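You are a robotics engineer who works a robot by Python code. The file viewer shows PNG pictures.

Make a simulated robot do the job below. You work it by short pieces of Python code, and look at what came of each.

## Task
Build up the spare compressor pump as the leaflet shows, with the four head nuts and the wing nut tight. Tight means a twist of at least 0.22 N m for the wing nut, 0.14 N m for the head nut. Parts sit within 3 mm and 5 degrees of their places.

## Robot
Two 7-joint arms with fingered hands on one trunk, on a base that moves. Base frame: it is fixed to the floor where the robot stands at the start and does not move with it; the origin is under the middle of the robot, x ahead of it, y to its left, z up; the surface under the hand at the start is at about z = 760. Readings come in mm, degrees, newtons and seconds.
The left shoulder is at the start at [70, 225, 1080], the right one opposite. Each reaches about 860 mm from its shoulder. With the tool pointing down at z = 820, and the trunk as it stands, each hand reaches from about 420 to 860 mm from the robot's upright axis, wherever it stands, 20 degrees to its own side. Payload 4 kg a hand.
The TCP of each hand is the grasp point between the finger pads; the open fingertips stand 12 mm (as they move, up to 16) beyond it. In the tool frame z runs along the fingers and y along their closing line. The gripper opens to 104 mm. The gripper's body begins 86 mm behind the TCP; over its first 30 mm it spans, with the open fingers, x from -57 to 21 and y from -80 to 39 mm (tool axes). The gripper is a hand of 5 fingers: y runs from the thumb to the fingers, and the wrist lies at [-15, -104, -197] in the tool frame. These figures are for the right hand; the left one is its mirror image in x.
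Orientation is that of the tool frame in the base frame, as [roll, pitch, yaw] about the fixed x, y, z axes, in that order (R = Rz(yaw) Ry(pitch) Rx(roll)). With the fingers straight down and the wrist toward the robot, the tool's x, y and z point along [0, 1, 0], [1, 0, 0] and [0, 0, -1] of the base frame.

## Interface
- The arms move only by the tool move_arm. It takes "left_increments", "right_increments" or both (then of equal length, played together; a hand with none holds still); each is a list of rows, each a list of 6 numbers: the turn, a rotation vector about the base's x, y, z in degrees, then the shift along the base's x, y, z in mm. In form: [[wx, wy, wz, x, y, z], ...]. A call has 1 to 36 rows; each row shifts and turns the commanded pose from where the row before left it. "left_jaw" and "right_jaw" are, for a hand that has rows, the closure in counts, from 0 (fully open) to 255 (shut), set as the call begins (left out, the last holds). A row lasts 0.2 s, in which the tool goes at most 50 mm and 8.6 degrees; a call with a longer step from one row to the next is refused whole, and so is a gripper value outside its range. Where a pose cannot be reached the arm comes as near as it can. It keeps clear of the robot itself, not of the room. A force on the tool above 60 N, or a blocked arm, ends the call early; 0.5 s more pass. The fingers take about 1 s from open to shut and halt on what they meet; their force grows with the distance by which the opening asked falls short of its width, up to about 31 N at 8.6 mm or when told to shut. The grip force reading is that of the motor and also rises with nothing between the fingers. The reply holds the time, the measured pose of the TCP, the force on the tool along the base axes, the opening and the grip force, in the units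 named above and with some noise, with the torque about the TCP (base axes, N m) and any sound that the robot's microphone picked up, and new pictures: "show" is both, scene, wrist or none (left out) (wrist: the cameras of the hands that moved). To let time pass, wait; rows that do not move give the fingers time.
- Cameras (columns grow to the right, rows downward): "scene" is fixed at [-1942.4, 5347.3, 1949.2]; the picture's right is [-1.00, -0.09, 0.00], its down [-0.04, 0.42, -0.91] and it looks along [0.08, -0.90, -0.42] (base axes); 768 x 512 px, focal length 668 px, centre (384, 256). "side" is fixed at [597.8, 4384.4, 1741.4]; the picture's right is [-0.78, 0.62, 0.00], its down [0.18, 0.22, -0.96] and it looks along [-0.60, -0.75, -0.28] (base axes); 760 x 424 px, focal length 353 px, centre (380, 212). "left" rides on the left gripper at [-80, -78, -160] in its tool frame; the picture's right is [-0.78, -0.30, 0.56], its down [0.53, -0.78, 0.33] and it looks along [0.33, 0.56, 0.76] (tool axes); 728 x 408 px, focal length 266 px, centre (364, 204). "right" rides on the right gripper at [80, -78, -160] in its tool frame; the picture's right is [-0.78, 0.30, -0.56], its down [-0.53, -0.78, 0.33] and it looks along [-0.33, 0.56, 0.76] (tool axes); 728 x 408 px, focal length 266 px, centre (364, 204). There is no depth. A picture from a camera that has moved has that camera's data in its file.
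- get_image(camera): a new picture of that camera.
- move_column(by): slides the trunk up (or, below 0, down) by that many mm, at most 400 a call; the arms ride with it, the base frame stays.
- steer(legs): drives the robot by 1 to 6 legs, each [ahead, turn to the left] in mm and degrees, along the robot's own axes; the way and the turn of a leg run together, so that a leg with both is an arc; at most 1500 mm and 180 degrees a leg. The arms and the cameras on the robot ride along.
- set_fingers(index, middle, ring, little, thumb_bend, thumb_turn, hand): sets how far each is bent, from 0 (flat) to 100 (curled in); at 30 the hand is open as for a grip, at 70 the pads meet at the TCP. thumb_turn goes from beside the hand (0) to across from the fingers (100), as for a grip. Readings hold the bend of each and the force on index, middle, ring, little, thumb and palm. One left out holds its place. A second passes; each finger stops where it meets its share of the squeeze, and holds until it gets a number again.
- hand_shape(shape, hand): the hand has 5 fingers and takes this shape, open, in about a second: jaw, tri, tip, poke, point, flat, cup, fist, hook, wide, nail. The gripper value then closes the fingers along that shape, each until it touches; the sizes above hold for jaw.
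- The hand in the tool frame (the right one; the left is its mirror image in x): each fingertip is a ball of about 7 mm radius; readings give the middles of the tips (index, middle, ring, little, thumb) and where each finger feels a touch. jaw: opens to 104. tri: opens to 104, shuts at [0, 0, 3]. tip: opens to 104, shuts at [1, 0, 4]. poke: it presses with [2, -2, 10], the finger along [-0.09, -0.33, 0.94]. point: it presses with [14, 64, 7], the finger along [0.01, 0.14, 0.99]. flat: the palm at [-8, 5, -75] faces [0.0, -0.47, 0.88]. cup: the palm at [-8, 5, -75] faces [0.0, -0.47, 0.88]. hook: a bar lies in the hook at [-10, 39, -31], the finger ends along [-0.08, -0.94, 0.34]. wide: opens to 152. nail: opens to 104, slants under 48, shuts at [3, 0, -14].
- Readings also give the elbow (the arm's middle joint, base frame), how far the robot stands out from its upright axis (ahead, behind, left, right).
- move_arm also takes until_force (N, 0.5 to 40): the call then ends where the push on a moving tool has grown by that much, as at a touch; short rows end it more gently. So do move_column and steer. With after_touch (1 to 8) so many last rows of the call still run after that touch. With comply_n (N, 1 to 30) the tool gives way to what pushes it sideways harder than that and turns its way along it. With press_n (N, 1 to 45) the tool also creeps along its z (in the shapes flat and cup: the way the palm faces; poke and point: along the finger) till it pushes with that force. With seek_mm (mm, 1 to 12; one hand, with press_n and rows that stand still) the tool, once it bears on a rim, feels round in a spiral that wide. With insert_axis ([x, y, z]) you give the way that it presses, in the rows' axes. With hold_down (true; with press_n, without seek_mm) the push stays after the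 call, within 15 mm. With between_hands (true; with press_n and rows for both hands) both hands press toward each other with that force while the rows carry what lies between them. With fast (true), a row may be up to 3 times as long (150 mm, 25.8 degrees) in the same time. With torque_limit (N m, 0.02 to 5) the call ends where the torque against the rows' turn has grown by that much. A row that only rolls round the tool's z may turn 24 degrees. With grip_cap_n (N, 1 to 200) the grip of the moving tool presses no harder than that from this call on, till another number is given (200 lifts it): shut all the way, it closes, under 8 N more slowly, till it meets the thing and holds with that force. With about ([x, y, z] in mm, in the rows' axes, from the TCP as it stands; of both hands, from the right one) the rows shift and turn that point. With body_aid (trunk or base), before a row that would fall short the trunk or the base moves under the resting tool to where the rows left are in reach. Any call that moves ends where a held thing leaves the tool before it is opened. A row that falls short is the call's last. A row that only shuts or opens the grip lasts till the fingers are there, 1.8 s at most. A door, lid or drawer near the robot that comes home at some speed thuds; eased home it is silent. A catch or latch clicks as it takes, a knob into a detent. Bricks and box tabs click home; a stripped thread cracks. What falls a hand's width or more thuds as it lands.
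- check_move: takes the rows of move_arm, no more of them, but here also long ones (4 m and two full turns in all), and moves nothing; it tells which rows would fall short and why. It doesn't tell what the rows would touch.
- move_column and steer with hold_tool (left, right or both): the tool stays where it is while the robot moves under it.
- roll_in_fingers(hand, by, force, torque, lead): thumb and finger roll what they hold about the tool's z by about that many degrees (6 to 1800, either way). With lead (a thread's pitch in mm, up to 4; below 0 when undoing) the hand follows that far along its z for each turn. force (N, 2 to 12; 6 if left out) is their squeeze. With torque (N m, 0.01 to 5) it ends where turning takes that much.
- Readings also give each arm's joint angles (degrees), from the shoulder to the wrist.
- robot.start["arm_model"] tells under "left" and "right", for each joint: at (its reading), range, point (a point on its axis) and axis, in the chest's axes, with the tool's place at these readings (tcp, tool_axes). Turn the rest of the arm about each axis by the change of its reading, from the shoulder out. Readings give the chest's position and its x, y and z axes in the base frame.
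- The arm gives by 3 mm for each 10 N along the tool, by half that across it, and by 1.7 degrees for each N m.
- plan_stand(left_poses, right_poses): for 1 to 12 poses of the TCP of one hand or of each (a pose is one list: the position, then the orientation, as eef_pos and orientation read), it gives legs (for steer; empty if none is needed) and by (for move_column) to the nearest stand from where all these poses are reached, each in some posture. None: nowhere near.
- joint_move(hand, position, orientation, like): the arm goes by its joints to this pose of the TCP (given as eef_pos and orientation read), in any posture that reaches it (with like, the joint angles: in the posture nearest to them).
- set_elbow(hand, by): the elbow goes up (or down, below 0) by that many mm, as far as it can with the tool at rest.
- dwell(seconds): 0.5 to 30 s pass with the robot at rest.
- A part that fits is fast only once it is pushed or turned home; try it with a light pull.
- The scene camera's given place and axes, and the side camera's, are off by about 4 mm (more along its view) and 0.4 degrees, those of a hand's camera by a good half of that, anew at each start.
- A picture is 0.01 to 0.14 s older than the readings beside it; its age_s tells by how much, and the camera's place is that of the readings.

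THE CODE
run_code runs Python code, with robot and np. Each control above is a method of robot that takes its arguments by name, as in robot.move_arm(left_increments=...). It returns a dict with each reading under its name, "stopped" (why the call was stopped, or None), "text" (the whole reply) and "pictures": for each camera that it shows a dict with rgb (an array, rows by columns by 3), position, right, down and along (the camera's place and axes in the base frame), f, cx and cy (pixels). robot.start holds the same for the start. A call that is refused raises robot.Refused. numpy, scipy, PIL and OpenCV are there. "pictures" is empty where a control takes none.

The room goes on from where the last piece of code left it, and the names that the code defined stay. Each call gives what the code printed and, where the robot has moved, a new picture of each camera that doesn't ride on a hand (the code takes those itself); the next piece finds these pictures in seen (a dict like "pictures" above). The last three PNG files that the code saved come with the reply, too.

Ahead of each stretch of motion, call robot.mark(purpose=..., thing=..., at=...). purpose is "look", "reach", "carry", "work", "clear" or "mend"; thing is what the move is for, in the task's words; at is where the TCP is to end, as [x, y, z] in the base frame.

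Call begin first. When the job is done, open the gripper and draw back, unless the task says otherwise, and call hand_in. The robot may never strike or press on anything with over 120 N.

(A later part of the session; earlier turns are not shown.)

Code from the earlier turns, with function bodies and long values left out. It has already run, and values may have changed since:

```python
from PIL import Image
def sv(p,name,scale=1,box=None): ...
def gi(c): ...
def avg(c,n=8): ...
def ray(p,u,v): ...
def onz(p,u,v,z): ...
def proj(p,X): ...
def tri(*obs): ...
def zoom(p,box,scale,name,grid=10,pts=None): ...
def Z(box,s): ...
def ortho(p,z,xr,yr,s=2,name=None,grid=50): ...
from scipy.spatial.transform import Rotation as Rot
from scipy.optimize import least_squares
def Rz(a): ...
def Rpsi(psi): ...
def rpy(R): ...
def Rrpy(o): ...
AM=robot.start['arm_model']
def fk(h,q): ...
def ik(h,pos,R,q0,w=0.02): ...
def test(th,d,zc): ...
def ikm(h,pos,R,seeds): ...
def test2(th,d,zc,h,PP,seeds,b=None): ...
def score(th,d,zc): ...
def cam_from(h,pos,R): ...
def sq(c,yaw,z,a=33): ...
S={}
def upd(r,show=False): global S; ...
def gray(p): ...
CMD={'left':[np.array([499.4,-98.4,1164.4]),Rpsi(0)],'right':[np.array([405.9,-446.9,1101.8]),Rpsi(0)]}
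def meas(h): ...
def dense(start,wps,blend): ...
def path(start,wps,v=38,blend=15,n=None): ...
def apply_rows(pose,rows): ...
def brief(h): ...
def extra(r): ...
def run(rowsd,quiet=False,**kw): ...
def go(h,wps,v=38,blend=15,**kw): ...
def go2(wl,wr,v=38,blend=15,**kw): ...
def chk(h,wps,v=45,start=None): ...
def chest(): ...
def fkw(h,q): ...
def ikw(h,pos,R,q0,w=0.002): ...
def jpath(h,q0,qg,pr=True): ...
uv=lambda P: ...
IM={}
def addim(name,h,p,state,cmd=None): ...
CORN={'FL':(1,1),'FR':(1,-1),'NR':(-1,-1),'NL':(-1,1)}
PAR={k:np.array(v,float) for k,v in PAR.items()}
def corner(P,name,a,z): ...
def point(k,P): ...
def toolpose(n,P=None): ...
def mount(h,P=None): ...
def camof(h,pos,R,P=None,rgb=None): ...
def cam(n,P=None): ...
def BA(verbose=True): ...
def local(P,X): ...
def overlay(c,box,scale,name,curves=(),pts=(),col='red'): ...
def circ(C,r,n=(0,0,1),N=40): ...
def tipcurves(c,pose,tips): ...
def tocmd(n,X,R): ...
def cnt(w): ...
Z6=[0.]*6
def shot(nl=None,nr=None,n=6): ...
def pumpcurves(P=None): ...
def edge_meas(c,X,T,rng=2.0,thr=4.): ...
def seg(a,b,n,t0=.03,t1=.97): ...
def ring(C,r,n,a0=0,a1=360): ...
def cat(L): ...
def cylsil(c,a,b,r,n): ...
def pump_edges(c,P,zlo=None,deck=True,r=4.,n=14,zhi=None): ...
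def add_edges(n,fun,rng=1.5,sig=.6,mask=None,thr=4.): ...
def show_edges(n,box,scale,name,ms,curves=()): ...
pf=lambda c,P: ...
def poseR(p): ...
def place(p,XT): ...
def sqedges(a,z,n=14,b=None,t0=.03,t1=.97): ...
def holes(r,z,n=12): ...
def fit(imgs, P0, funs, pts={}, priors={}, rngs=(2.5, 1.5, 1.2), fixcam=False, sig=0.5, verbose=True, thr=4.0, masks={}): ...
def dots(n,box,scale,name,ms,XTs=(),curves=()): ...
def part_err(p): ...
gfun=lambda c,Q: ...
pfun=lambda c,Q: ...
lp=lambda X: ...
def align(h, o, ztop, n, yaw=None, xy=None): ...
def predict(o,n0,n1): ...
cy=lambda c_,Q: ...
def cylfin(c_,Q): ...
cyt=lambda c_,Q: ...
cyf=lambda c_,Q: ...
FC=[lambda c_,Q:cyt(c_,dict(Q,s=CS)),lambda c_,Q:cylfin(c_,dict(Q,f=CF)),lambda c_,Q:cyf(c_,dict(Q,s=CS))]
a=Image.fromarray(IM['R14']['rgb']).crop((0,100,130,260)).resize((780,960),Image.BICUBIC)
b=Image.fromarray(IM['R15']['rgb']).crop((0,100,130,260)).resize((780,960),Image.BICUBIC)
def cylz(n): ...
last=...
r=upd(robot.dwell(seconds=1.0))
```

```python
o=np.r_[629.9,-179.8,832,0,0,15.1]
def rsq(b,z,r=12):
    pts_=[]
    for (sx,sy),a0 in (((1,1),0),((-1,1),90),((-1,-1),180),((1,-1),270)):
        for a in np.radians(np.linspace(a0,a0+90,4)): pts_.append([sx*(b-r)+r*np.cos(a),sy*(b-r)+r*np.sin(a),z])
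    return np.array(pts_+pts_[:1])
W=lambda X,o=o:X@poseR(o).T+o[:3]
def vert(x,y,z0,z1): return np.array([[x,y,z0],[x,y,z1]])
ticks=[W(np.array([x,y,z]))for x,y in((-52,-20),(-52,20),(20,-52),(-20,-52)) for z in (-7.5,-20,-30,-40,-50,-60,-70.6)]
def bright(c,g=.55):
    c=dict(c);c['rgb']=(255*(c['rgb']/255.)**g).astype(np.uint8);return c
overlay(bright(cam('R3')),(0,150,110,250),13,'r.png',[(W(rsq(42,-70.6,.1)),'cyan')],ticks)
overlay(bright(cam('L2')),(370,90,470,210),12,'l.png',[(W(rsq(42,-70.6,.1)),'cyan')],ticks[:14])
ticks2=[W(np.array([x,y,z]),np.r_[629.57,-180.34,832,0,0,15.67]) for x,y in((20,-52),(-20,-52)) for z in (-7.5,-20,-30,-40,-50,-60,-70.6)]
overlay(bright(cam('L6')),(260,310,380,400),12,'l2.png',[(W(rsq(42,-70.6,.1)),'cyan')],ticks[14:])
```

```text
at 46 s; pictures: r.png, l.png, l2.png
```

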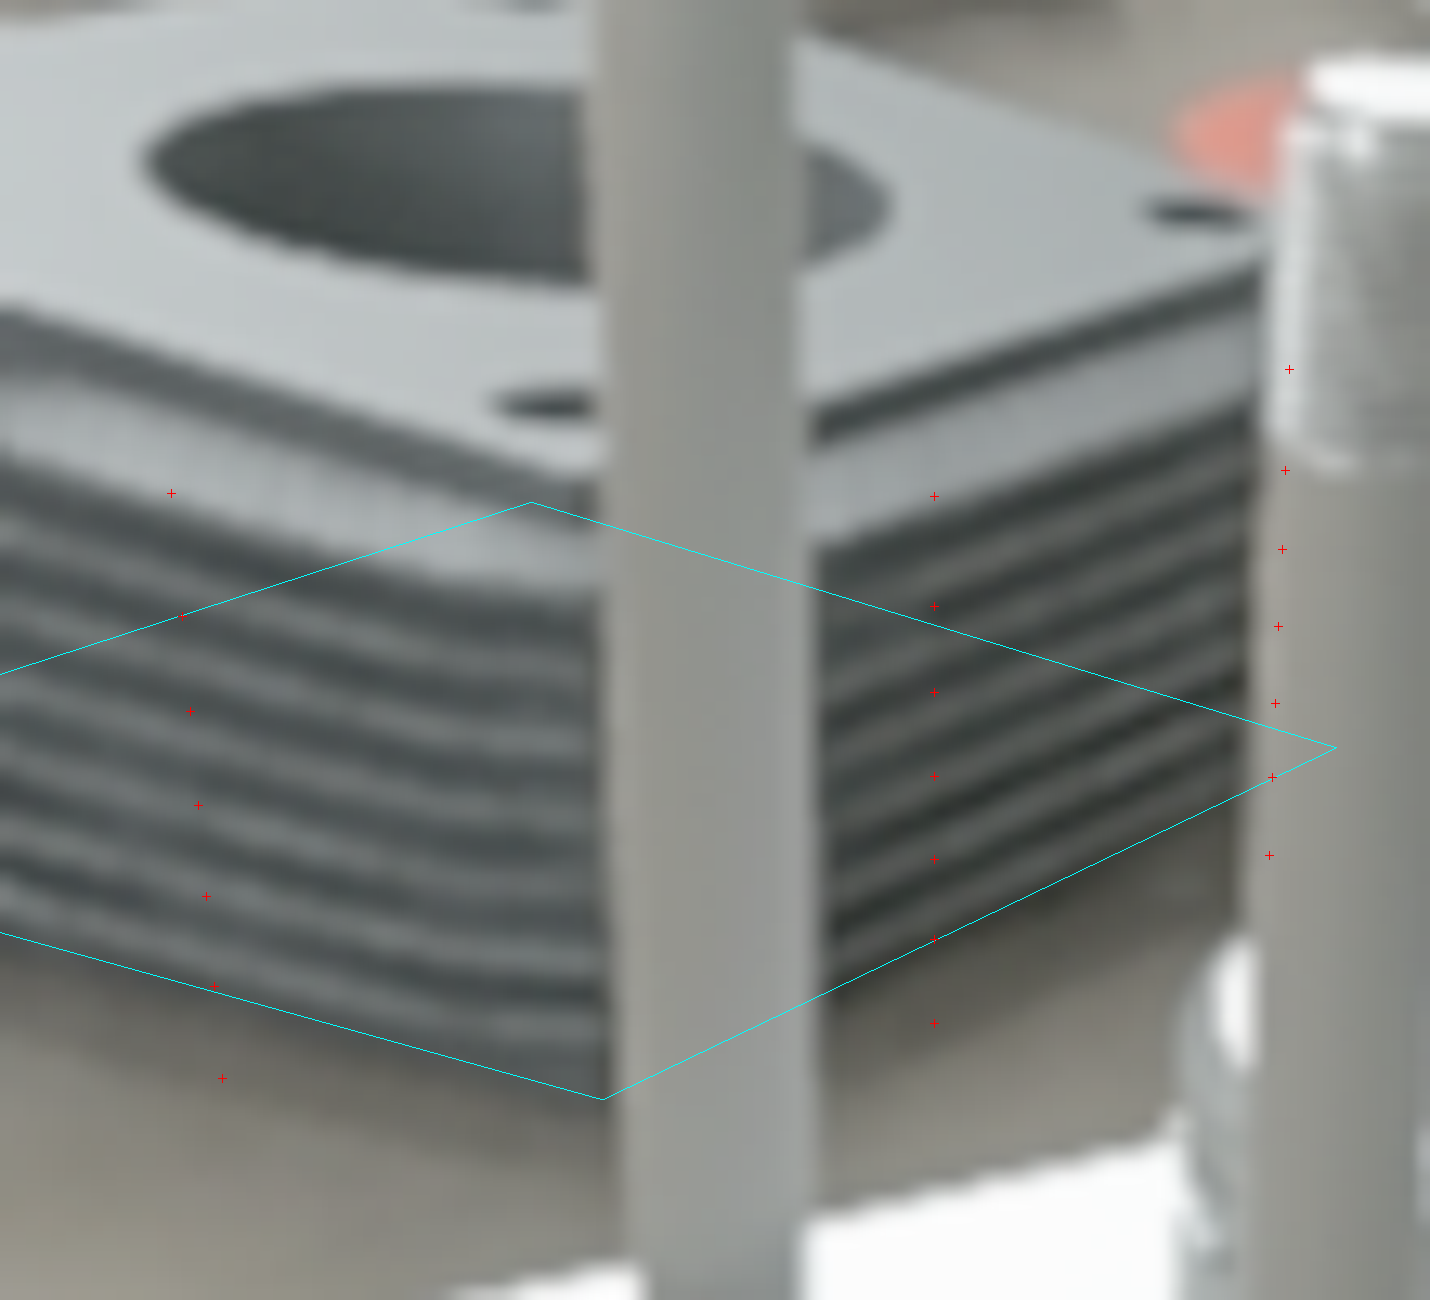

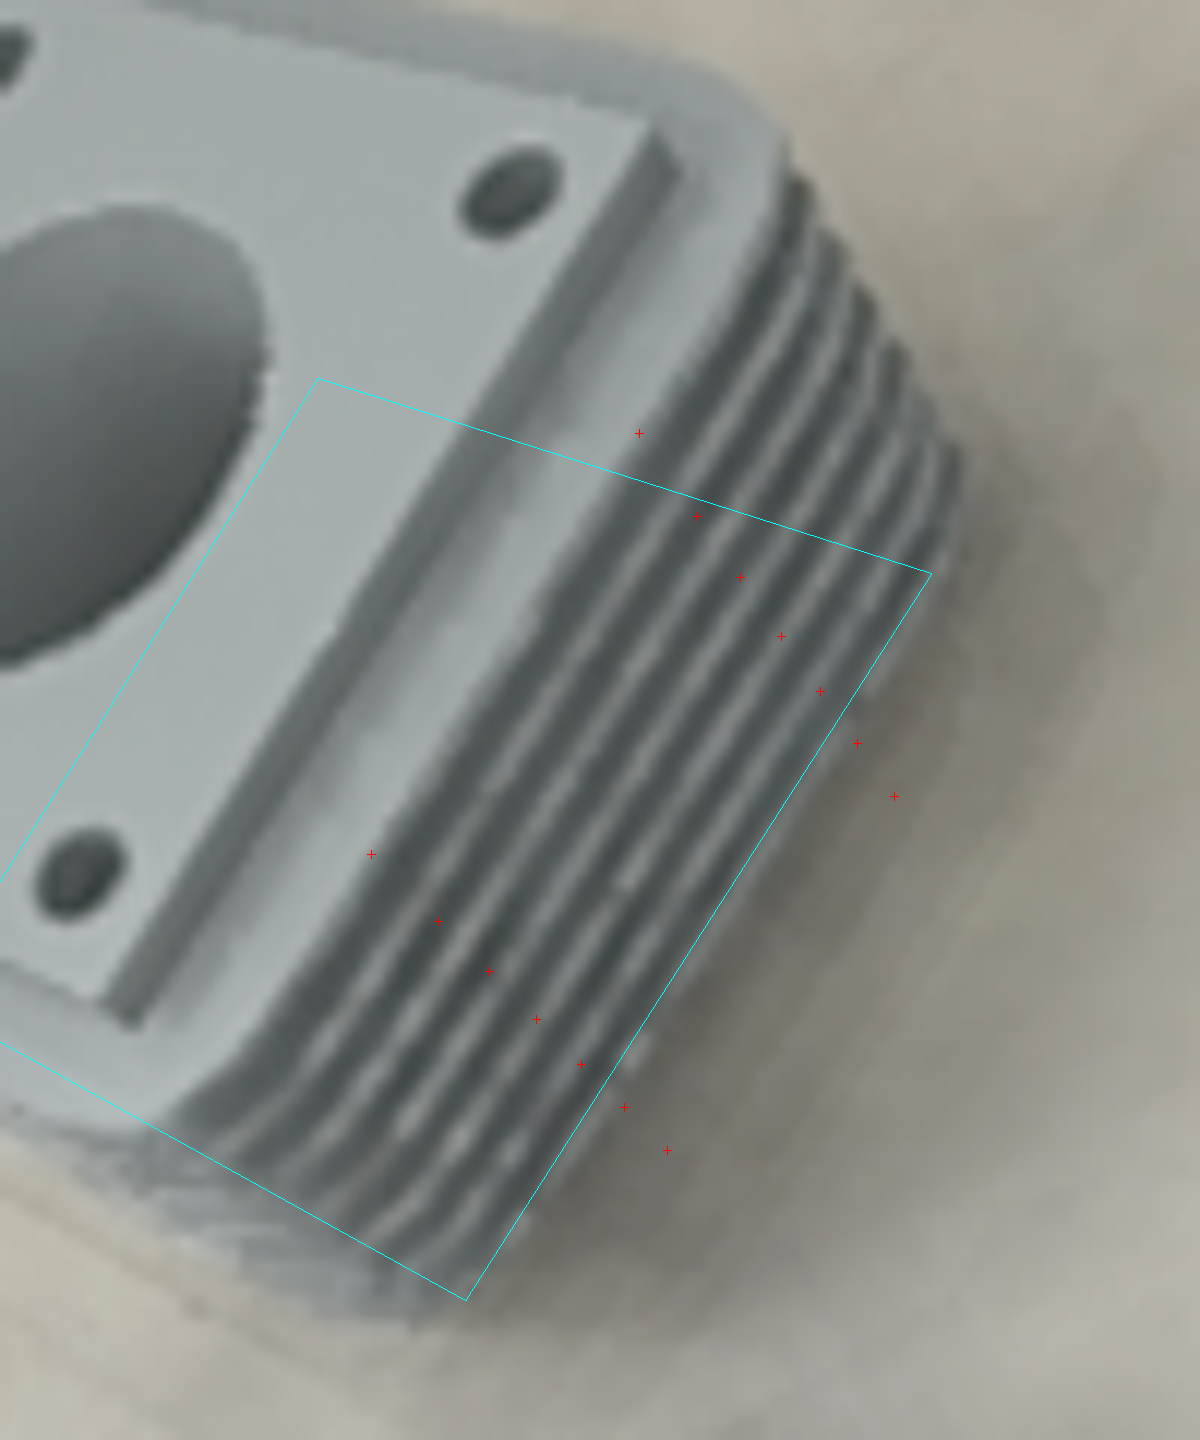

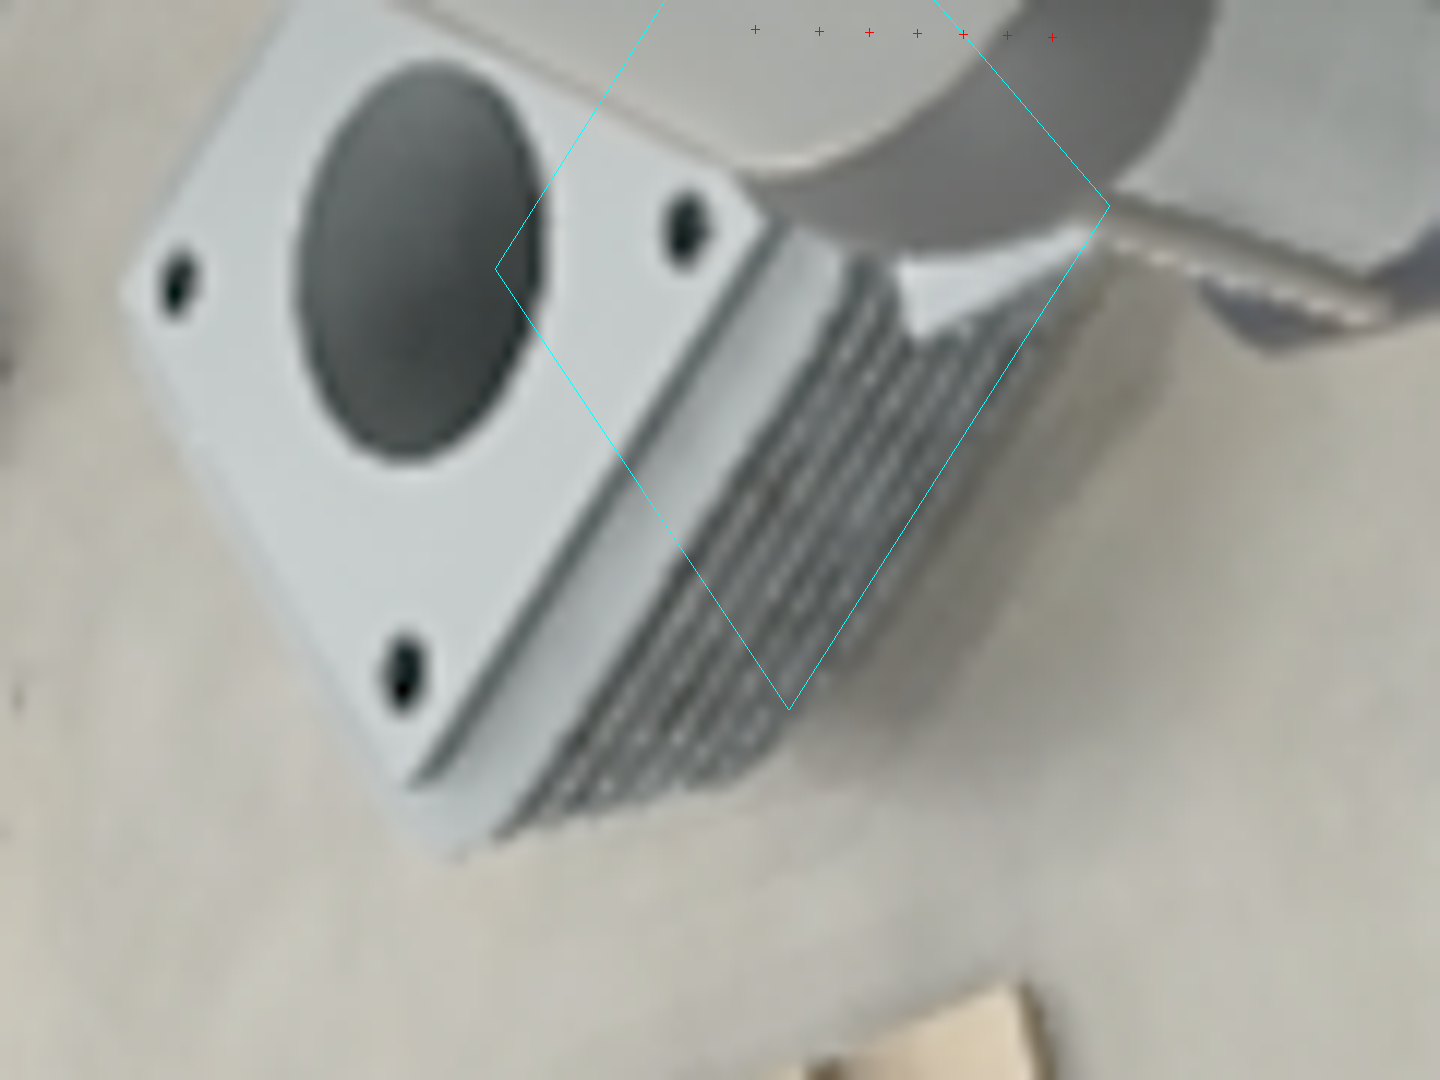

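```python
def hookpose(h,C,yaw,zb,s,rot=55,tip=(11,54,4),du=0):
    # middle fingertip ball at distance s from the cylinder axis, height zb; yaw = direction of the cylinder's 'forward' axis
    sg=1 if h=='left' else -1
    out=Rz(yaw)@np.array([0,sg,0.]);dn=np.array([0,0,-1.]);a=np.radians(rot)
    y=out*np.cos(a)+dn*np.sin(a);zz=-out*np.sin(a)+dn*np.cos(a);x=np.cross(y,zz);R=np.stack([x,y,zz],1)
    B=np.array([C[0],C[1],zb])+s*out+Rz(yaw)@[du,0,0]
    return B-R@np.array([sg*tip[0],tip[1],tip[2]]),R
def segdist(a,b,c,d,n=25):
    t=np.linspace(0,1,n)[:,None];A=a+(b-a)*t;B=c+(d-c)*t
    return np.linalg.norm(A[:,None]-B[None],axis=2).min()
STUDS=[(corner(PAR['pump'],k,33,855),corner(PAR['pump'],k,33,977)) for k in CORN]
def evalq(h,q,b,th):
    pts=fk(h,q)[2]@Rz(th).T+b
    return pts,min(segdist(pts[3],pts[5],*s_) for s_ in STUDS)
def ikb(h,pose,b,th,q0,elz=None):
    rg=np.array(AM[h]['range']);mid=rg.mean(1);half=(rg[:,1]-rg[:,0])/2
    pos=Rz(-th)@(pose[0]-b);R=Rz(-th)@pose[1]
    def f(q):
        p,Rq,pts=fk(h,q)
        return np.r_[p-pos,Rot.from_matrix(Rq@R.T).as_rotvec()*300,.002*(q-q0),1*((q-mid)/half)**4,0 if elz is None else .05*(pts[3,2]+b[2]-elz)]
    s=least_squares(f,np.clip(q0,rg[:,0]+1,rg[:,1]-1),bounds=(rg[:,0],rg[:,1]))
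    return s.x,np.linalg.norm(s.fun[:6]),np.min(np.minimum(s.x-rg[:,0],rg[:,1]-s.x))
Cc=[629.6,-180];Pp=PAR['pump']
for b,th in (([73,-30,1080],-23),([100,-45,1080],-23),([100,-45,1130],-23)):
    b=np.array(b,float);print('==',b,th)
    for h in ('left','right'):
      for elz in (None,1180):
        q=np.array(S[h+'_joint angles'])
        for nm,C,yaw,zb in (('pick',Cc,15.7,769),('up',Cc,15.7,1005),('hover',Pp,-13.5,1005),('seat',Pp,-13.5,864)):
            q,e,mg=ikb(h,hookpose(h,C,yaw,zb,55),b,th,q,None if elz is None else elz+(zb-769)*.4);pts,dmin=evalq(h,q,b,th)
            print(h[0],elz,nm.ljust(6),np.round(q),'e %.1f mg %.0f'%(e,mg),'elbow',np.round(pts[3]),'wrist',np.round(pts[5]),'stud %.0f'%dmin)
```

```text
== [  73.  -30. 1080.] -23
l None pick   [  80.   44.  -89.  104. -101.   69.   10.] e 0.0 mg 40 elbow [ 538.  248. 1037.] wrist [ 591.  -57. 1014.] stud 323
l None up     [116.  41. -95.  97. -71.  81.   6.] e 0.0 mg 34 elbow [ 522.  241. 1193.] wrist [ 591.  -57. 1250.] stud 422
l None hover  [111.   1. -94.  58. -63.  82. -23.] e 0.0 mg 24 elbow [ 502.   15. 1199.] wrist [ 571. -284. 1250.] stud 291
l None seat   [ 95.   4. -92.  67. -79.  73. -18.] e 0.0 mg 27 elbow [ 530.   24. 1107.] wrist [ 571. -284. 1109.] stud 166
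l 1180 pick   [ 113.   33. -133.  104.  -80.   39.   11.] e 0.0 mg 14 elbow [ 537.  201. 1178.] wrist [ 591.  -57. 1014.] stud 323
l 1180 up     [ 136.   35. -123.   97.  -54.   66.   -2.] e 0.0 mg 24 elbow [ 481.  233. 1273.] wrist [ 591.  -57. 1250.] stud 422
l 1180 hover  [ 128.   -6. -127.   58.  -26.   68.  -37.] e 0.0 mg 17 elbow [ 451.    2. 1271.] wrist [ 571. -284. 1250.] stud 291
l 1180 seat   [ 117.   -5. -130.   67.  -35.   52.  -33.] e 0.0 mg 17 elbow [ 484.   -5. 1215.] wrist [ 571. -284. 1109.] stud 166
r None pick   [ 83.  -0. -88.  39. 102. -86.  89.] e 0.0 mg 23 elbow [ 359. -374. 1040.] wrist [ 661. -305. 1014.] stud 60
r None up     [ 107.   -8.  -91.   22.  118. -106.   87.] e 0.0 mg 9 elbow [ 361. -327. 1172.] wrist [ 661. -305. 1250.] stud 235
r None hover  [ 113.   38. -100.   65.  122.  -96.  110.] e 0.0 mg 19 elbow [ 208. -536. 1182.] wrist [ 511. -535. 1250.] stud 284
r None seat   [ 95.  43. -93.  74. 110. -85. 111.] e 0.0 mg 30 elbow [ 201. -557. 1101.] wrist [ 511. -535. 1109.] stud 166
r 1180 pick   [ 100.   -9. -146.   40.  164.  -70.   75.] e 0.3 mg 0 elbow [ 370. -333. 1121.] wrist [ 660. -305. 1014.] stud 97
r 1180 up     [ 115.  -11. -137.   23.  164.  -99.   80.] e 0.6 mg 0 elbow [ 353. -310. 1203.] wrist [ 660. -305. 1250.] stud 256
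r 1180 hover  [ 132.   28. -142.   65.  152.  -82.   95.] e 0.0 mg 5 elbow [ 204. -489. 1267.] wrist [ 511. -535. 1250.] stud 291
r 1180 seat   [ 121.   32. -142.   74.  146.  -66.   95.] e 0.0 mg 5 elbow [ 218. -516. 1212.] wrist [ 511. -535. 1109.] stud 166
== [ 100.  -45. 1080.] -23
l None pick   [  79.   47.  -89.  111. -104.   69.   14.] e 0.0 mg 33 elbow [ 559.  251. 1036.] wrist [ 591.  -57. 1014.] stud 323
l None up     [117.  44. -94. 104. -71.  82.  10.] e 0.0 mg 33 elbow [ 543.  245. 1193.] wrist [ 591.  -57. 1250.] stud 422
l None hover  [113.   5. -94.  68. -63.  79. -17.] e 0.0 mg 28 elbow [ 536.   22. 1207.] wrist [ 571. -284. 1250.] stud 291
l None seat   [ 96.   7. -93.  77. -81.  72. -12.] e 0.0 mg 30 elbow [ 563.   27. 1111.] wrist [ 571. -284. 1109.] stud 166
l 1180 pick   [ 114.   36. -133.  111.  -87.   40.   18.] e 0.0 mg 14 elbow [ 560.  205. 1178.] wrist [ 591.  -57. 1014.] stud 323
l 1180 up     [ 138.   39. -122.  104.  -55.   66.    2.] e 0.0 mg 25 elbow [ 500.  239. 1273.] wrist [ 591.  -57. 1250.] stud 422
l 1180 hover  [ 127.    0. -118.   68.  -37.   67.  -28.] e 0.0 mg 23 elbow [ 493.   16. 1273.] wrist [ 571. -284. 1250.] stud 291
l 1180 seat   [ 116.    0. -124.   77.  -46.   51.  -24.] e 0.0 mg 23 elbow [ 523.    4. 1217.] wrist [ 571. -284. 1109.] stud 166
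r None pick   [ 83.   6. -90.  54. 103. -83.  98.] e 0.0 mg 29 elbow [ 373. -420. 1041.] wrist [ 661. -305. 1014.] stud 51
r None up     [ 108.    1.  -93.   44.  123. -100.   98.] e 0.0 mg 15 elbow [ 370. -391. 1183.] wrist [ 661. -305. 1250.] stud 235
r None hover  [ 114.   43. -100.   75.  122.  -94.  115.] e 0.0 mg 21 elbow [ 209. -564. 1183.] wrist [ 511. -535. 1250.] stud 286
r None seat   [ 95.  48. -93.  83. 110. -83. 115.] e 0.0 mg 32 elbow [ 204. -583. 1102.] wrist [ 511. -535. 1109.] stud 166
r 1180 pick   [ 106.   -6. -146.   54.  164.  -62.   78.] e 0.1 mg 0 elbow [ 389. -359. 1154.] wrist [ 661. -305. 1014.] stud 98
r 1180 up     [ 123.   -5. -135.   44.  164.  -89.   84.] e 0.1 mg 0 elbow [ 353. -350. 1247.] wrist [ 661. -305. 1250.] stud 275
r 1180 hover  [ 135.   34. -138.   75.  148.  -80.  101.] e 0.0 mg 9 elbow [ 201. -520. 1269.] wrist [ 511. -535. 1250.] stud 291
r 1180 seat   [ 123.   37. -139.   83.  140.  -64.  101.] e 0.0 mg 8 elbow [ 218. -546. 1214.] wrist [ 511. -535. 1109.] stud 166
== [ 100.  -45. 1130.] -23
l None pick   [  72.   46.  -88.  109. -110.   66.   13.] e 0.0 mg 35 elbow [ 554.  249. 1055.] wrist [ 591.  -57. 1014.] stud 323
l None up     [110.  46. -93. 108. -77.  79.  12.] e 0.0 mg 36 elbow [ 552.  249. 1211.] wrist [ 591.  -57. 1250.] stud 422
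l None hover  [107.   6. -93.  73. -69.  76. -14.] e 0.0 mg 29 elbow [ 550.   25. 1224.] wrist [ 571. -284. 1250.] stud 291
l None seat   [ 89.   7. -92.  77. -87.  70. -12.] e 0.0 mg 30 elbow [ 565.   27. 1123.] wrist [ 571. -284. 1109.] stud 166
l 1180 pick   [ 103.   38. -129.  109.  -97.   41.   21.] e 0.0 mg 18 elbow [ 571.  206. 1179.] wrist [ 591.  -57. 1014.] stud 323
l 1180 up     [ 126.   43. -114.  108.  -67.   66.    8.] e 0.0 mg 33 elbow [ 528.  247. 1274.] wrist [ 591.  -57. 1250.] stud 422
l 1180 hover  [ 117.    4. -109.   73.  -53.   67.  -20.] e 0.0 mg 27 elbow [ 528.   23. 1274.] wrist [ 571. -284. 1250.] stud 291
l 1180 seat   [ 107.    2. -119.   77.  -59.   51.  -18.] e 0.0 mg 25 elbow [ 544.    6. 1217.] wrist [ 571. -284. 1109.] stud 166
r None pick   [ 77.   4. -88.  50.  98. -80.  95.] e 0.0 mg 27 elbow [ 372. -410. 1059.] wrist [ 661. -305. 1014.] stud 61
r None up     [103.   4. -92.  50. 119. -95.  99.] e 0.0 mg 20 elbow [ 371. -408. 1206.] wrist [ 661. -305. 1250.] stud 249
r None hover  [108.  45. -97.  79. 118. -90. 116.] e 0.0 mg 25 elbow [ 206. -574. 1204.] wrist [ 511. -535. 1250.] stud 289
r None seat   [ 88.  48. -91.  83. 105. -80. 115.] e 0.0 mg 35 elbow [ 204. -584. 1122.] wrist [ 511. -535. 1109.] stud 166
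r 1180 pick   [  99.   -6. -144.   50.  159.  -60.   78.] e 0.1 mg 3 elbow [ 395. -362. 1164.] wrist [ 661. -305. 1014.] stud 99
r 1180 up     [ 117.   -0. -125.   50.  151.  -84.   89.] e 0.0 mg 13 elbow [ 360. -379. 1269.] wrist [ 661. -305. 1250.] stud 283
r 1180 hover  [ 125.   40. -126.   79.  135.  -78.  107.] e 0.0 mg 21 elbow [ 201. -550. 1272.] wrist [ 511. -535. 1250.] stud 291
r 1180 seat   [ 112.   41. -130.   83.  129.  -63.  105.] e 0.0 mg 17 elbow [ 220. -564. 1216.] wrist [ 511. -535. 1109.] stud 166
at 46 s; pictures: none, as the robot has not moved
```

```python
b=np.array(S['chest position']);th=-30
for u_,v_ in ((630,25),(630,5)):
  Cn=(Rz(-13.3)@[u_,v_,0])[:2];print('==',Cn)
  for zc in (1080,1140):
    b[2]=zc
    for h in ('left','right'):
        q=np.array(S[h+'_joint angles'])
        for nm,C,yaw,zb in (('pick',Cn,-13.5,769),('up',Cn,-13.5,1000),('hover',Pp,-13.5,1000),('seat',Pp,-13.5,864)):
            q,e,mg=ikb(h,hookpose(h,C,yaw,zb,55),b,th,q);pts,dmin=evalq(h,q,b,th)
            print(h[0],zc,nm.ljust(6),np.round(q),'e %.1f mg %.0f'%(e,mg),'elbow',np.round(pts[3]),'wrist',np.round(pts[5]),'stud %.0f'%dmin)
sv(seen['scene'],'s.png',10,(120,10,250,110))
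```

```text
== [ 618.9 -120.6]
l 1080 pick   [ 78.  56. -85.  93. -85.  71. -39.] e 0.0 mg 44 elbow [ 506.  282. 1041.] wrist [ 645.    6. 1014.] stud 398
l 1080 up     [116.  52. -99.  86. -64.  88. -38.] e 0.0 mg 27 elbow [ 499.  270. 1173.] wrist [ 645.    6. 1245.] stud 479
l 1080 hover  [110.   6. -96.  51. -64.  83. -27.] e 0.0 mg 29 elbow [ 480.    8. 1189.] wrist [ 571. -284. 1245.] stud 286
l 1080 seat   [ 94.  10. -92.  61. -79.  74. -23.] e 0.0 mg 33 elbow [ 505.   20. 1104.] wrist [ 571. -284. 1109.] stud 166
r 1080 pick   [ 82.  -8. -87.  43.  96. -77. 123.] e 0.0 mg 15 elbow [ 290. -339. 1034.] wrist [ 585. -245. 1014.] stud 109
r 1080 up     [106. -14. -87.  30. 115. -94. 121.] e 0.0 mg 9 elbow [ 289. -304. 1171.] wrist [ 585. -245. 1245.] stud 263
r 1080 hover  [ 106.   12.  -95.   27.  117. -103.   93.] e 0.0 mg 12 elbow [ 226. -437. 1170.] wrist [ 511. -535. 1245.] stud 268
r 1080 seat   [ 93.  20. -91.  43. 110. -90.  97.] e 0.0 mg 25 elbow [ 206. -476. 1096.] wrist [ 511. -535. 1109.] stud 163
l 1140 pick   [ 70.  54. -83.  90. -90.  67. -41.] e 0.0 mg 48 elbow [ 502.  276. 1070.] wrist [ 645.    6. 1014.] stud 398
l 1140 up     [107.  55. -95.  91. -69.  84. -37.] e 0.0 mg 31 elbow [ 504.  278. 1197.] wrist [ 645.    6. 1245.] stud 479
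l 1140 hover  [103.   8. -94.  57. -71.  79. -24.] e 0.0 mg 31 elbow [ 495.   16. 1213.] wrist [ 571. -284. 1245.] stud 286
l 1140 seat   [ 87.  10. -91.  61. -85.  71. -23.] e 0.0 mg 33 elbow [ 506.   20. 1123.] wrist [ 571. -284. 1109.] stud 166
r 1140 pick   [ 75. -11. -86.  37.  91. -74. 118.] e 0.0 mg 12 elbow [ 287. -322. 1059.] wrist [ 585. -245. 1014.] stud 117
r 1140 up     [100.  -9. -88.  40. 111. -88. 124.] e 0.0 mg 14 elbow [ 290. -331. 1199.] wrist [ 585. -245. 1245.] stud 271
r 1140 hover  [101.  17. -94.  37. 115. -97.  96.] e 0.0 mg 18 elbow [ 212. -463. 1199.] wrist [ 511. -535. 1245.] stud 278
r 1140 seat   [ 86.  20. -88.  43. 105. -86.  95.] e 0.0 mg 29 elbow [ 206. -476. 1121.] wrist [ 511. -535. 1109.] stud 165
== [ 614.3 -140.1]
l 1080 pick   [ 79.  53. -86.  92. -86.  71. -37.] e 0.0 mg 44 elbow [ 511.  268. 1040.] wrist [ 640.  -14. 1014.] stud 378
l 1080 up     [115.  50. -99.  86. -64.  87. -36.] e 0.0 mg 28 elbow [ 503.  256. 1176.] wrist [ 640.  -14. 1245.] stud 462
l 1080 hover  [110.   6. -96.  51. -64.  83. -27.] e 0.0 mg 29 elbow [ 480.    8. 1189.] wrist [ 571. -284. 1245.] stud 286
l 1080 seat   [ 94.  10. -92.  61. -79.  74. -23.] e 0.0 mg 33 elbow [ 505.   20. 1104.] wrist [ 571. -284. 1109.] stud 166
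r 1080 pick   [ 82.  -5. -87.  45.  97. -77. 122.] e 0.0 mg 18 elbow [ 284. -355. 1034.] wrist [ 580. -265. 1014.] stud 94
r 1080 up     [106. -10. -87.  33. 115. -94. 121.] e 0.0 mg 13 elbow [ 284. -323. 1172.] wrist [ 580. -265. 1245.] stud 259
r 1080 hover  [ 106.   12.  -95.   27.  117. -103.   93.] e 0.0 mg 12 elbow [ 226. -437. 1170.] wrist [ 511. -535. 1245.] stud 268
r 1080 seat   [ 93.  20. -91.  43. 110. -90.  97.] e 0.0 mg 25 elbow [ 206. -476. 1096.] wrist [ 511. -535. 1109.] stud 163
l 1140 pick   [ 70.  52. -84.  89. -91.  66. -39.] e 0.0 mg 49 elbow [ 507.  262. 1068.] wrist [ 640.  -14. 1014.] stud 378
l 1140 up     [106.  52. -95.  90. -70.  83. -35.] e 0.0 mg 32 elbow [ 509.  264. 1200.] wrist [ 640.  -14. 1245.] stud 462
l 1140 hover  [103.   8. -94.  57. -71.  79. -24.] e 0.0 mg 31 elbow [ 495.   16. 1213.] wrist [ 571. -284. 1245.] stud 286
l 1140 seat   [ 87.  10. -91.  61. -85.  71. -23.] e 0.0 mg 33 elbow [ 506.   20. 1123.] wrist [ 571. -284. 1109.] stud 166
r 1140 pick   [ 75.  -7. -85.  40.  91. -74. 118.] e 0.0 mg 16 elbow [ 282. -339. 1058.] wrist [ 580. -265. 1014.] stud 101
r 1140 up     [100.  -6. -88.  42. 111. -88. 124.] e 0.0 mg 17 elbow [ 284. -347. 1199.] wrist [ 580. -265. 1245.] stud 267
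r 1140 hover  [101.  17. -94.  37. 115. -97.  96.] e 0.0 mg 18 elbow [ 212. -463. 1199.] wrist [ 511. -535. 1245.] stud 278
r 1140 seat   [ 86.  20. -88.  43. 105. -86.  95.] e 0.0 mg 29 elbow [ 206. -476. 1121.] wrist [ 511. -535. 1109.] stud 165
at 46 s; pictures: s.png
```

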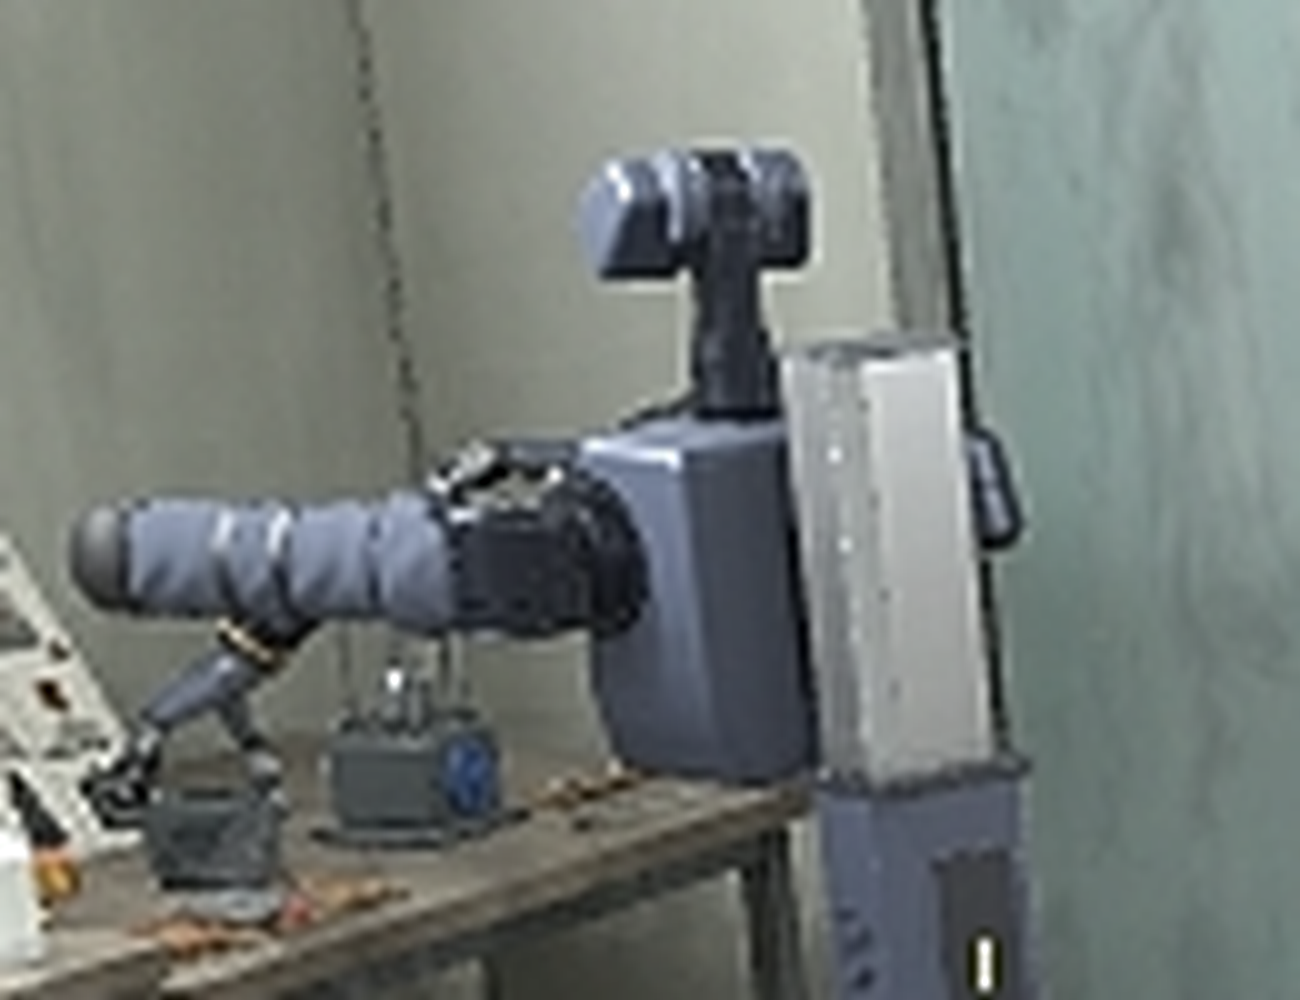

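```python
Cn=(Rz(-13.3)@[631,15,0])[:2]
dR=Rz(-13.5-15.7);p0,R0_=CMD['left'];C0=np.array([630.3,-178.9,0])
p1=np.r_[Cn,0]+[1,.3,0]+dR@(p0-C0)+[0,0,-3.2]
robot.mark(purpose='mend',thing='cylinder: slide it to where both hands reach it',at=p1.tolist())
rows=[[0,0,0,0,0,-3.2]]+path([p0+[0,0,-3.2],R0_],[(p1,dR@R0_)],v=16)
run({'left':rows},until_force=20)
shot('L17','R17',4)
Q,ms=fit(['L17'],dict(o=np.r_[Cn,832,0,0,-13.5]),{'L17':FC},priors={'o':(np.r_[Cn,832,0,0,-13.5],np.array([5,5,1,1,1,5]))},fixcam=True,rngs=(5,4,3,2,1.5,1.2))
dots('L17',(260,100,560,408),4,'l.png',ms['L17'],[f_(None,Q) for f_ in FC])
```

```text
left t 48.7 pos [617.7, -134.2, 824.4] cmd [ 618.8 -132.8  824.4] rpy [-179.9, 0.4, 76.9] F [0.2, -6.5, -6.0] T [0.0, 0.29, 0.08] 
  w 100.3 gf 30.4 [14.0, 11.8, 5.6, 0.1, 28.5, 0.1] q [91.8, 43.4, -103.2, 108.4, -130.4, 75.3, -89.0] el [524.3, 209.0, 1084.3] chest z 1081.3
  >> left_touch: [[-6.1, 51.3, -2.1], [10.4, 52.0, 5.2], [27.2, 52.5, 1.4], -, [1.0, -50.6, -2.1]] | left joints allow a turn about the tool's z of: [50.0, -290.0]
o [618.44, -132.18, 832.92, 0.19, -0.12, -13.2] +- [0.19, 0.09, 0.34, 0.24, 0.26, 0.12]
med res px 0.19
at 49 s; pictures: scene, side, l.png
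```

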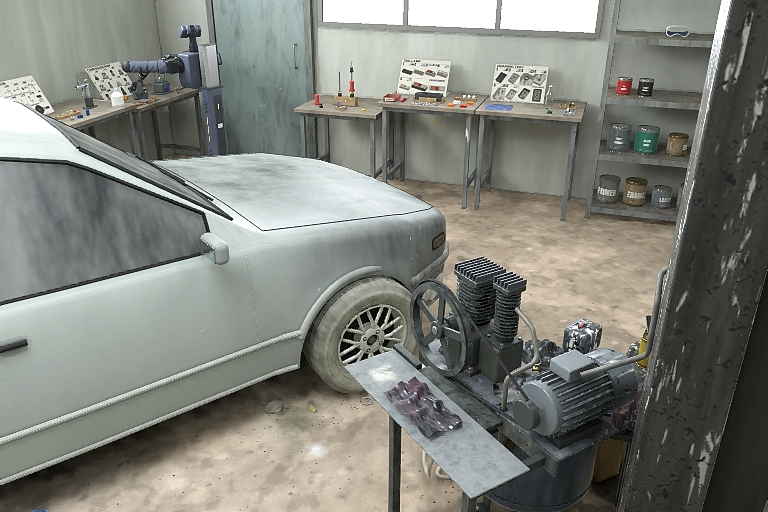

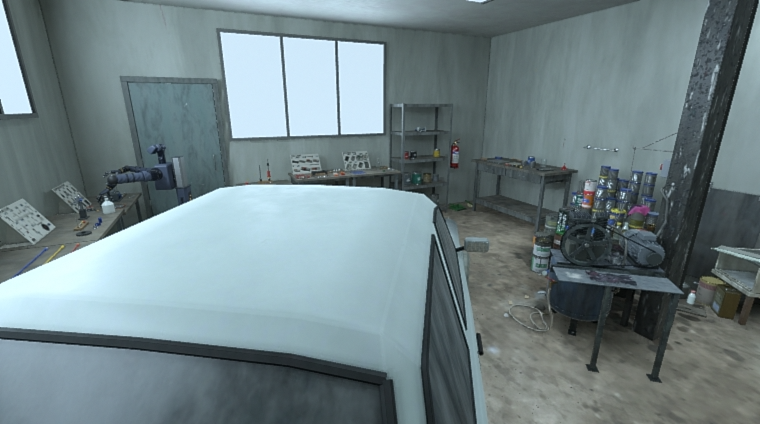

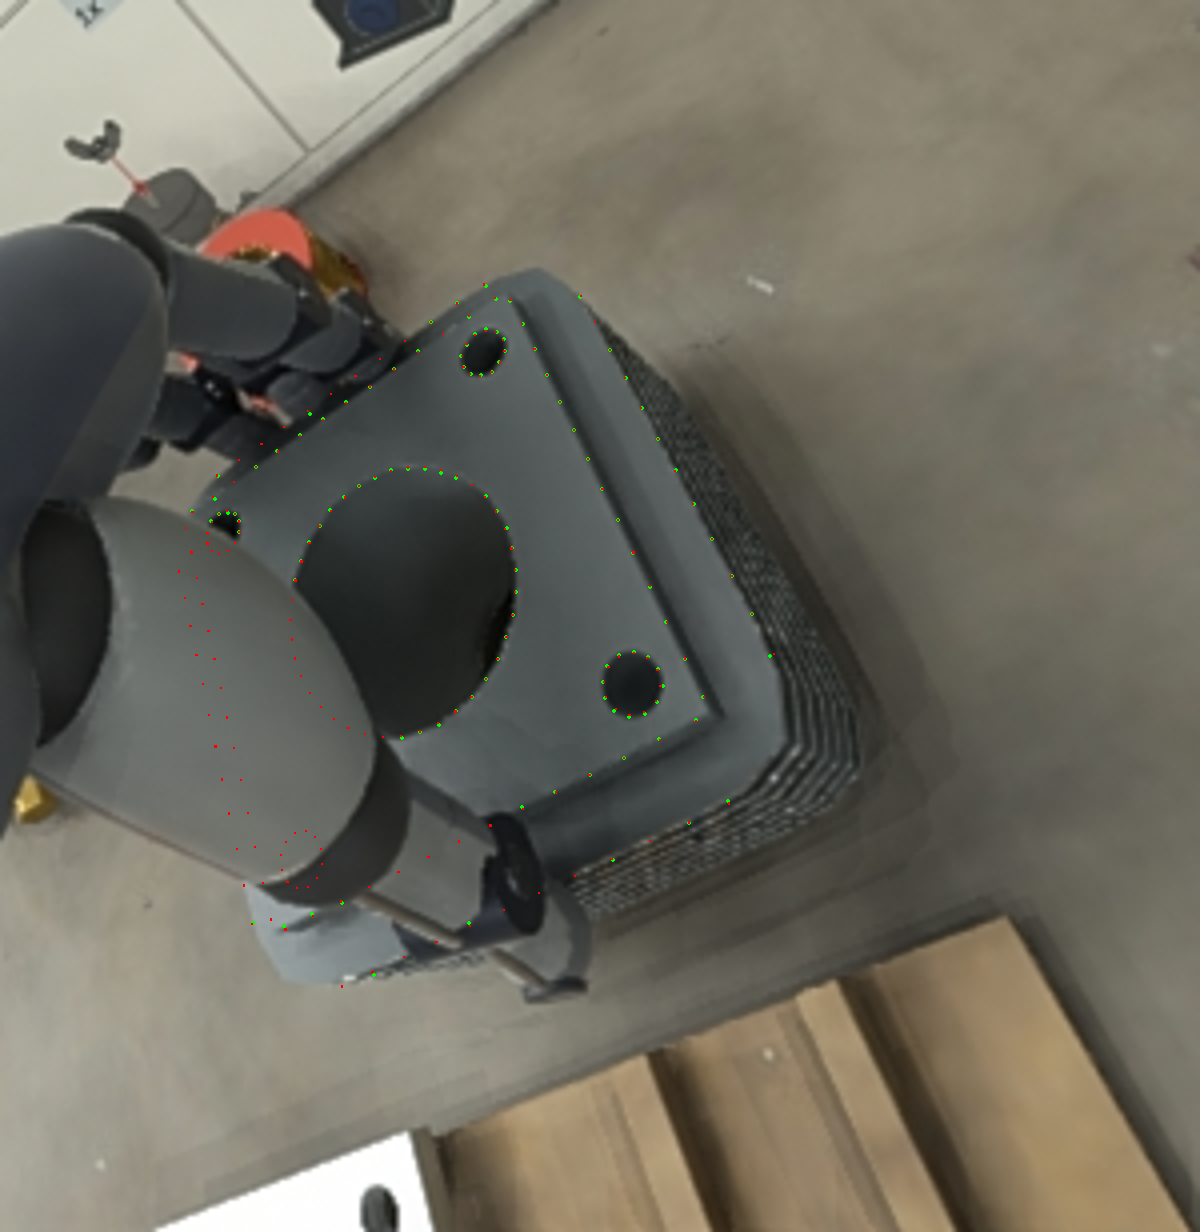

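```python
CY=Q['o'].copy()
p0=CMD['left'][0]
robot.mark(purpose='clear',thing='cylinder',at=[622,-100,900])
rows=[[0,0,0,0,0,0]]+path(CMD['left'],[(p0+[0,0,35],None),(p0+[4,30,80],Rpsi(5))],v=30,blend=10)
run({'left':rows},left_jaw=40)
robot.mark(purpose='reach',thing='cylinder, with both hands',at=[622,-100,900])
for h in ('right','left'):
    r=upd(robot.set_fingers(index=35,middle=35,ring=38,little=35,thumb_bend=20,thumb_turn=0,hand=h));extra(r)
    print(h,S[h+'_fingertips'],S[h+'_bend'],S[h+'_shape'])
shot('L18','R18',4)
a=Image.fromarray(IM['L18']['rgb']).resize((1456,816),Image.BICUBIC);a.save('l.png');sv(IM['R18'],'r.png',2)
```

```text
left t 52.3 pos [620.8, -102.4, 904.7] cmd [ 622.8 -102.8  904.4] rpy [-179.9, 0.2, 95.2] F [0.0, -0.3, 1.1] T [-0.01, -0.01, -0.01] 
  w 127.4 gf 0.1 [0.0, 0.0, 0.0, 0.0, 0.0, 0.0] q [99.6, 43.8, -98.3, 109.6, -120.4, 92.9, -79.4] el [524.6, 217.3, 1120.8] chest z 1081.1
  >> left joints allow a turn about the tool's z of: [70.0, -280.0]
  >> left_mean force: [-0.05, -0.18, -0.1] | right_mean force: [-0.29, -0.49, -0.04]
right [[5.9, 53.0, 3.8], [-10.6, 53.3, 3.9], [-27.4, 50.6, -0.1], [-42.9, 52.9, -17.3], [51.3, -68.1, -12.1]] [35.0, 35.0, 38.0, 36.0, 27.0, 65.0] fingers
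  >> left_mean force: [-0.2, -0.04, 0.01] | right_mean force: [-0.21, -0.02, -0.19]
left [[-5.4, 52.3, 4.1], [10.6, 52.4, 4.1], [27.6, 49.0, -0.7], [42.9, 52.6, -16.9], [-47.8, -67.4, -10.5]] [35.0, 35.0, 38.0, 34.0, 30.0, 68.0] fingers
at 55 s; pictures: scene, side, l.png, r.png
```

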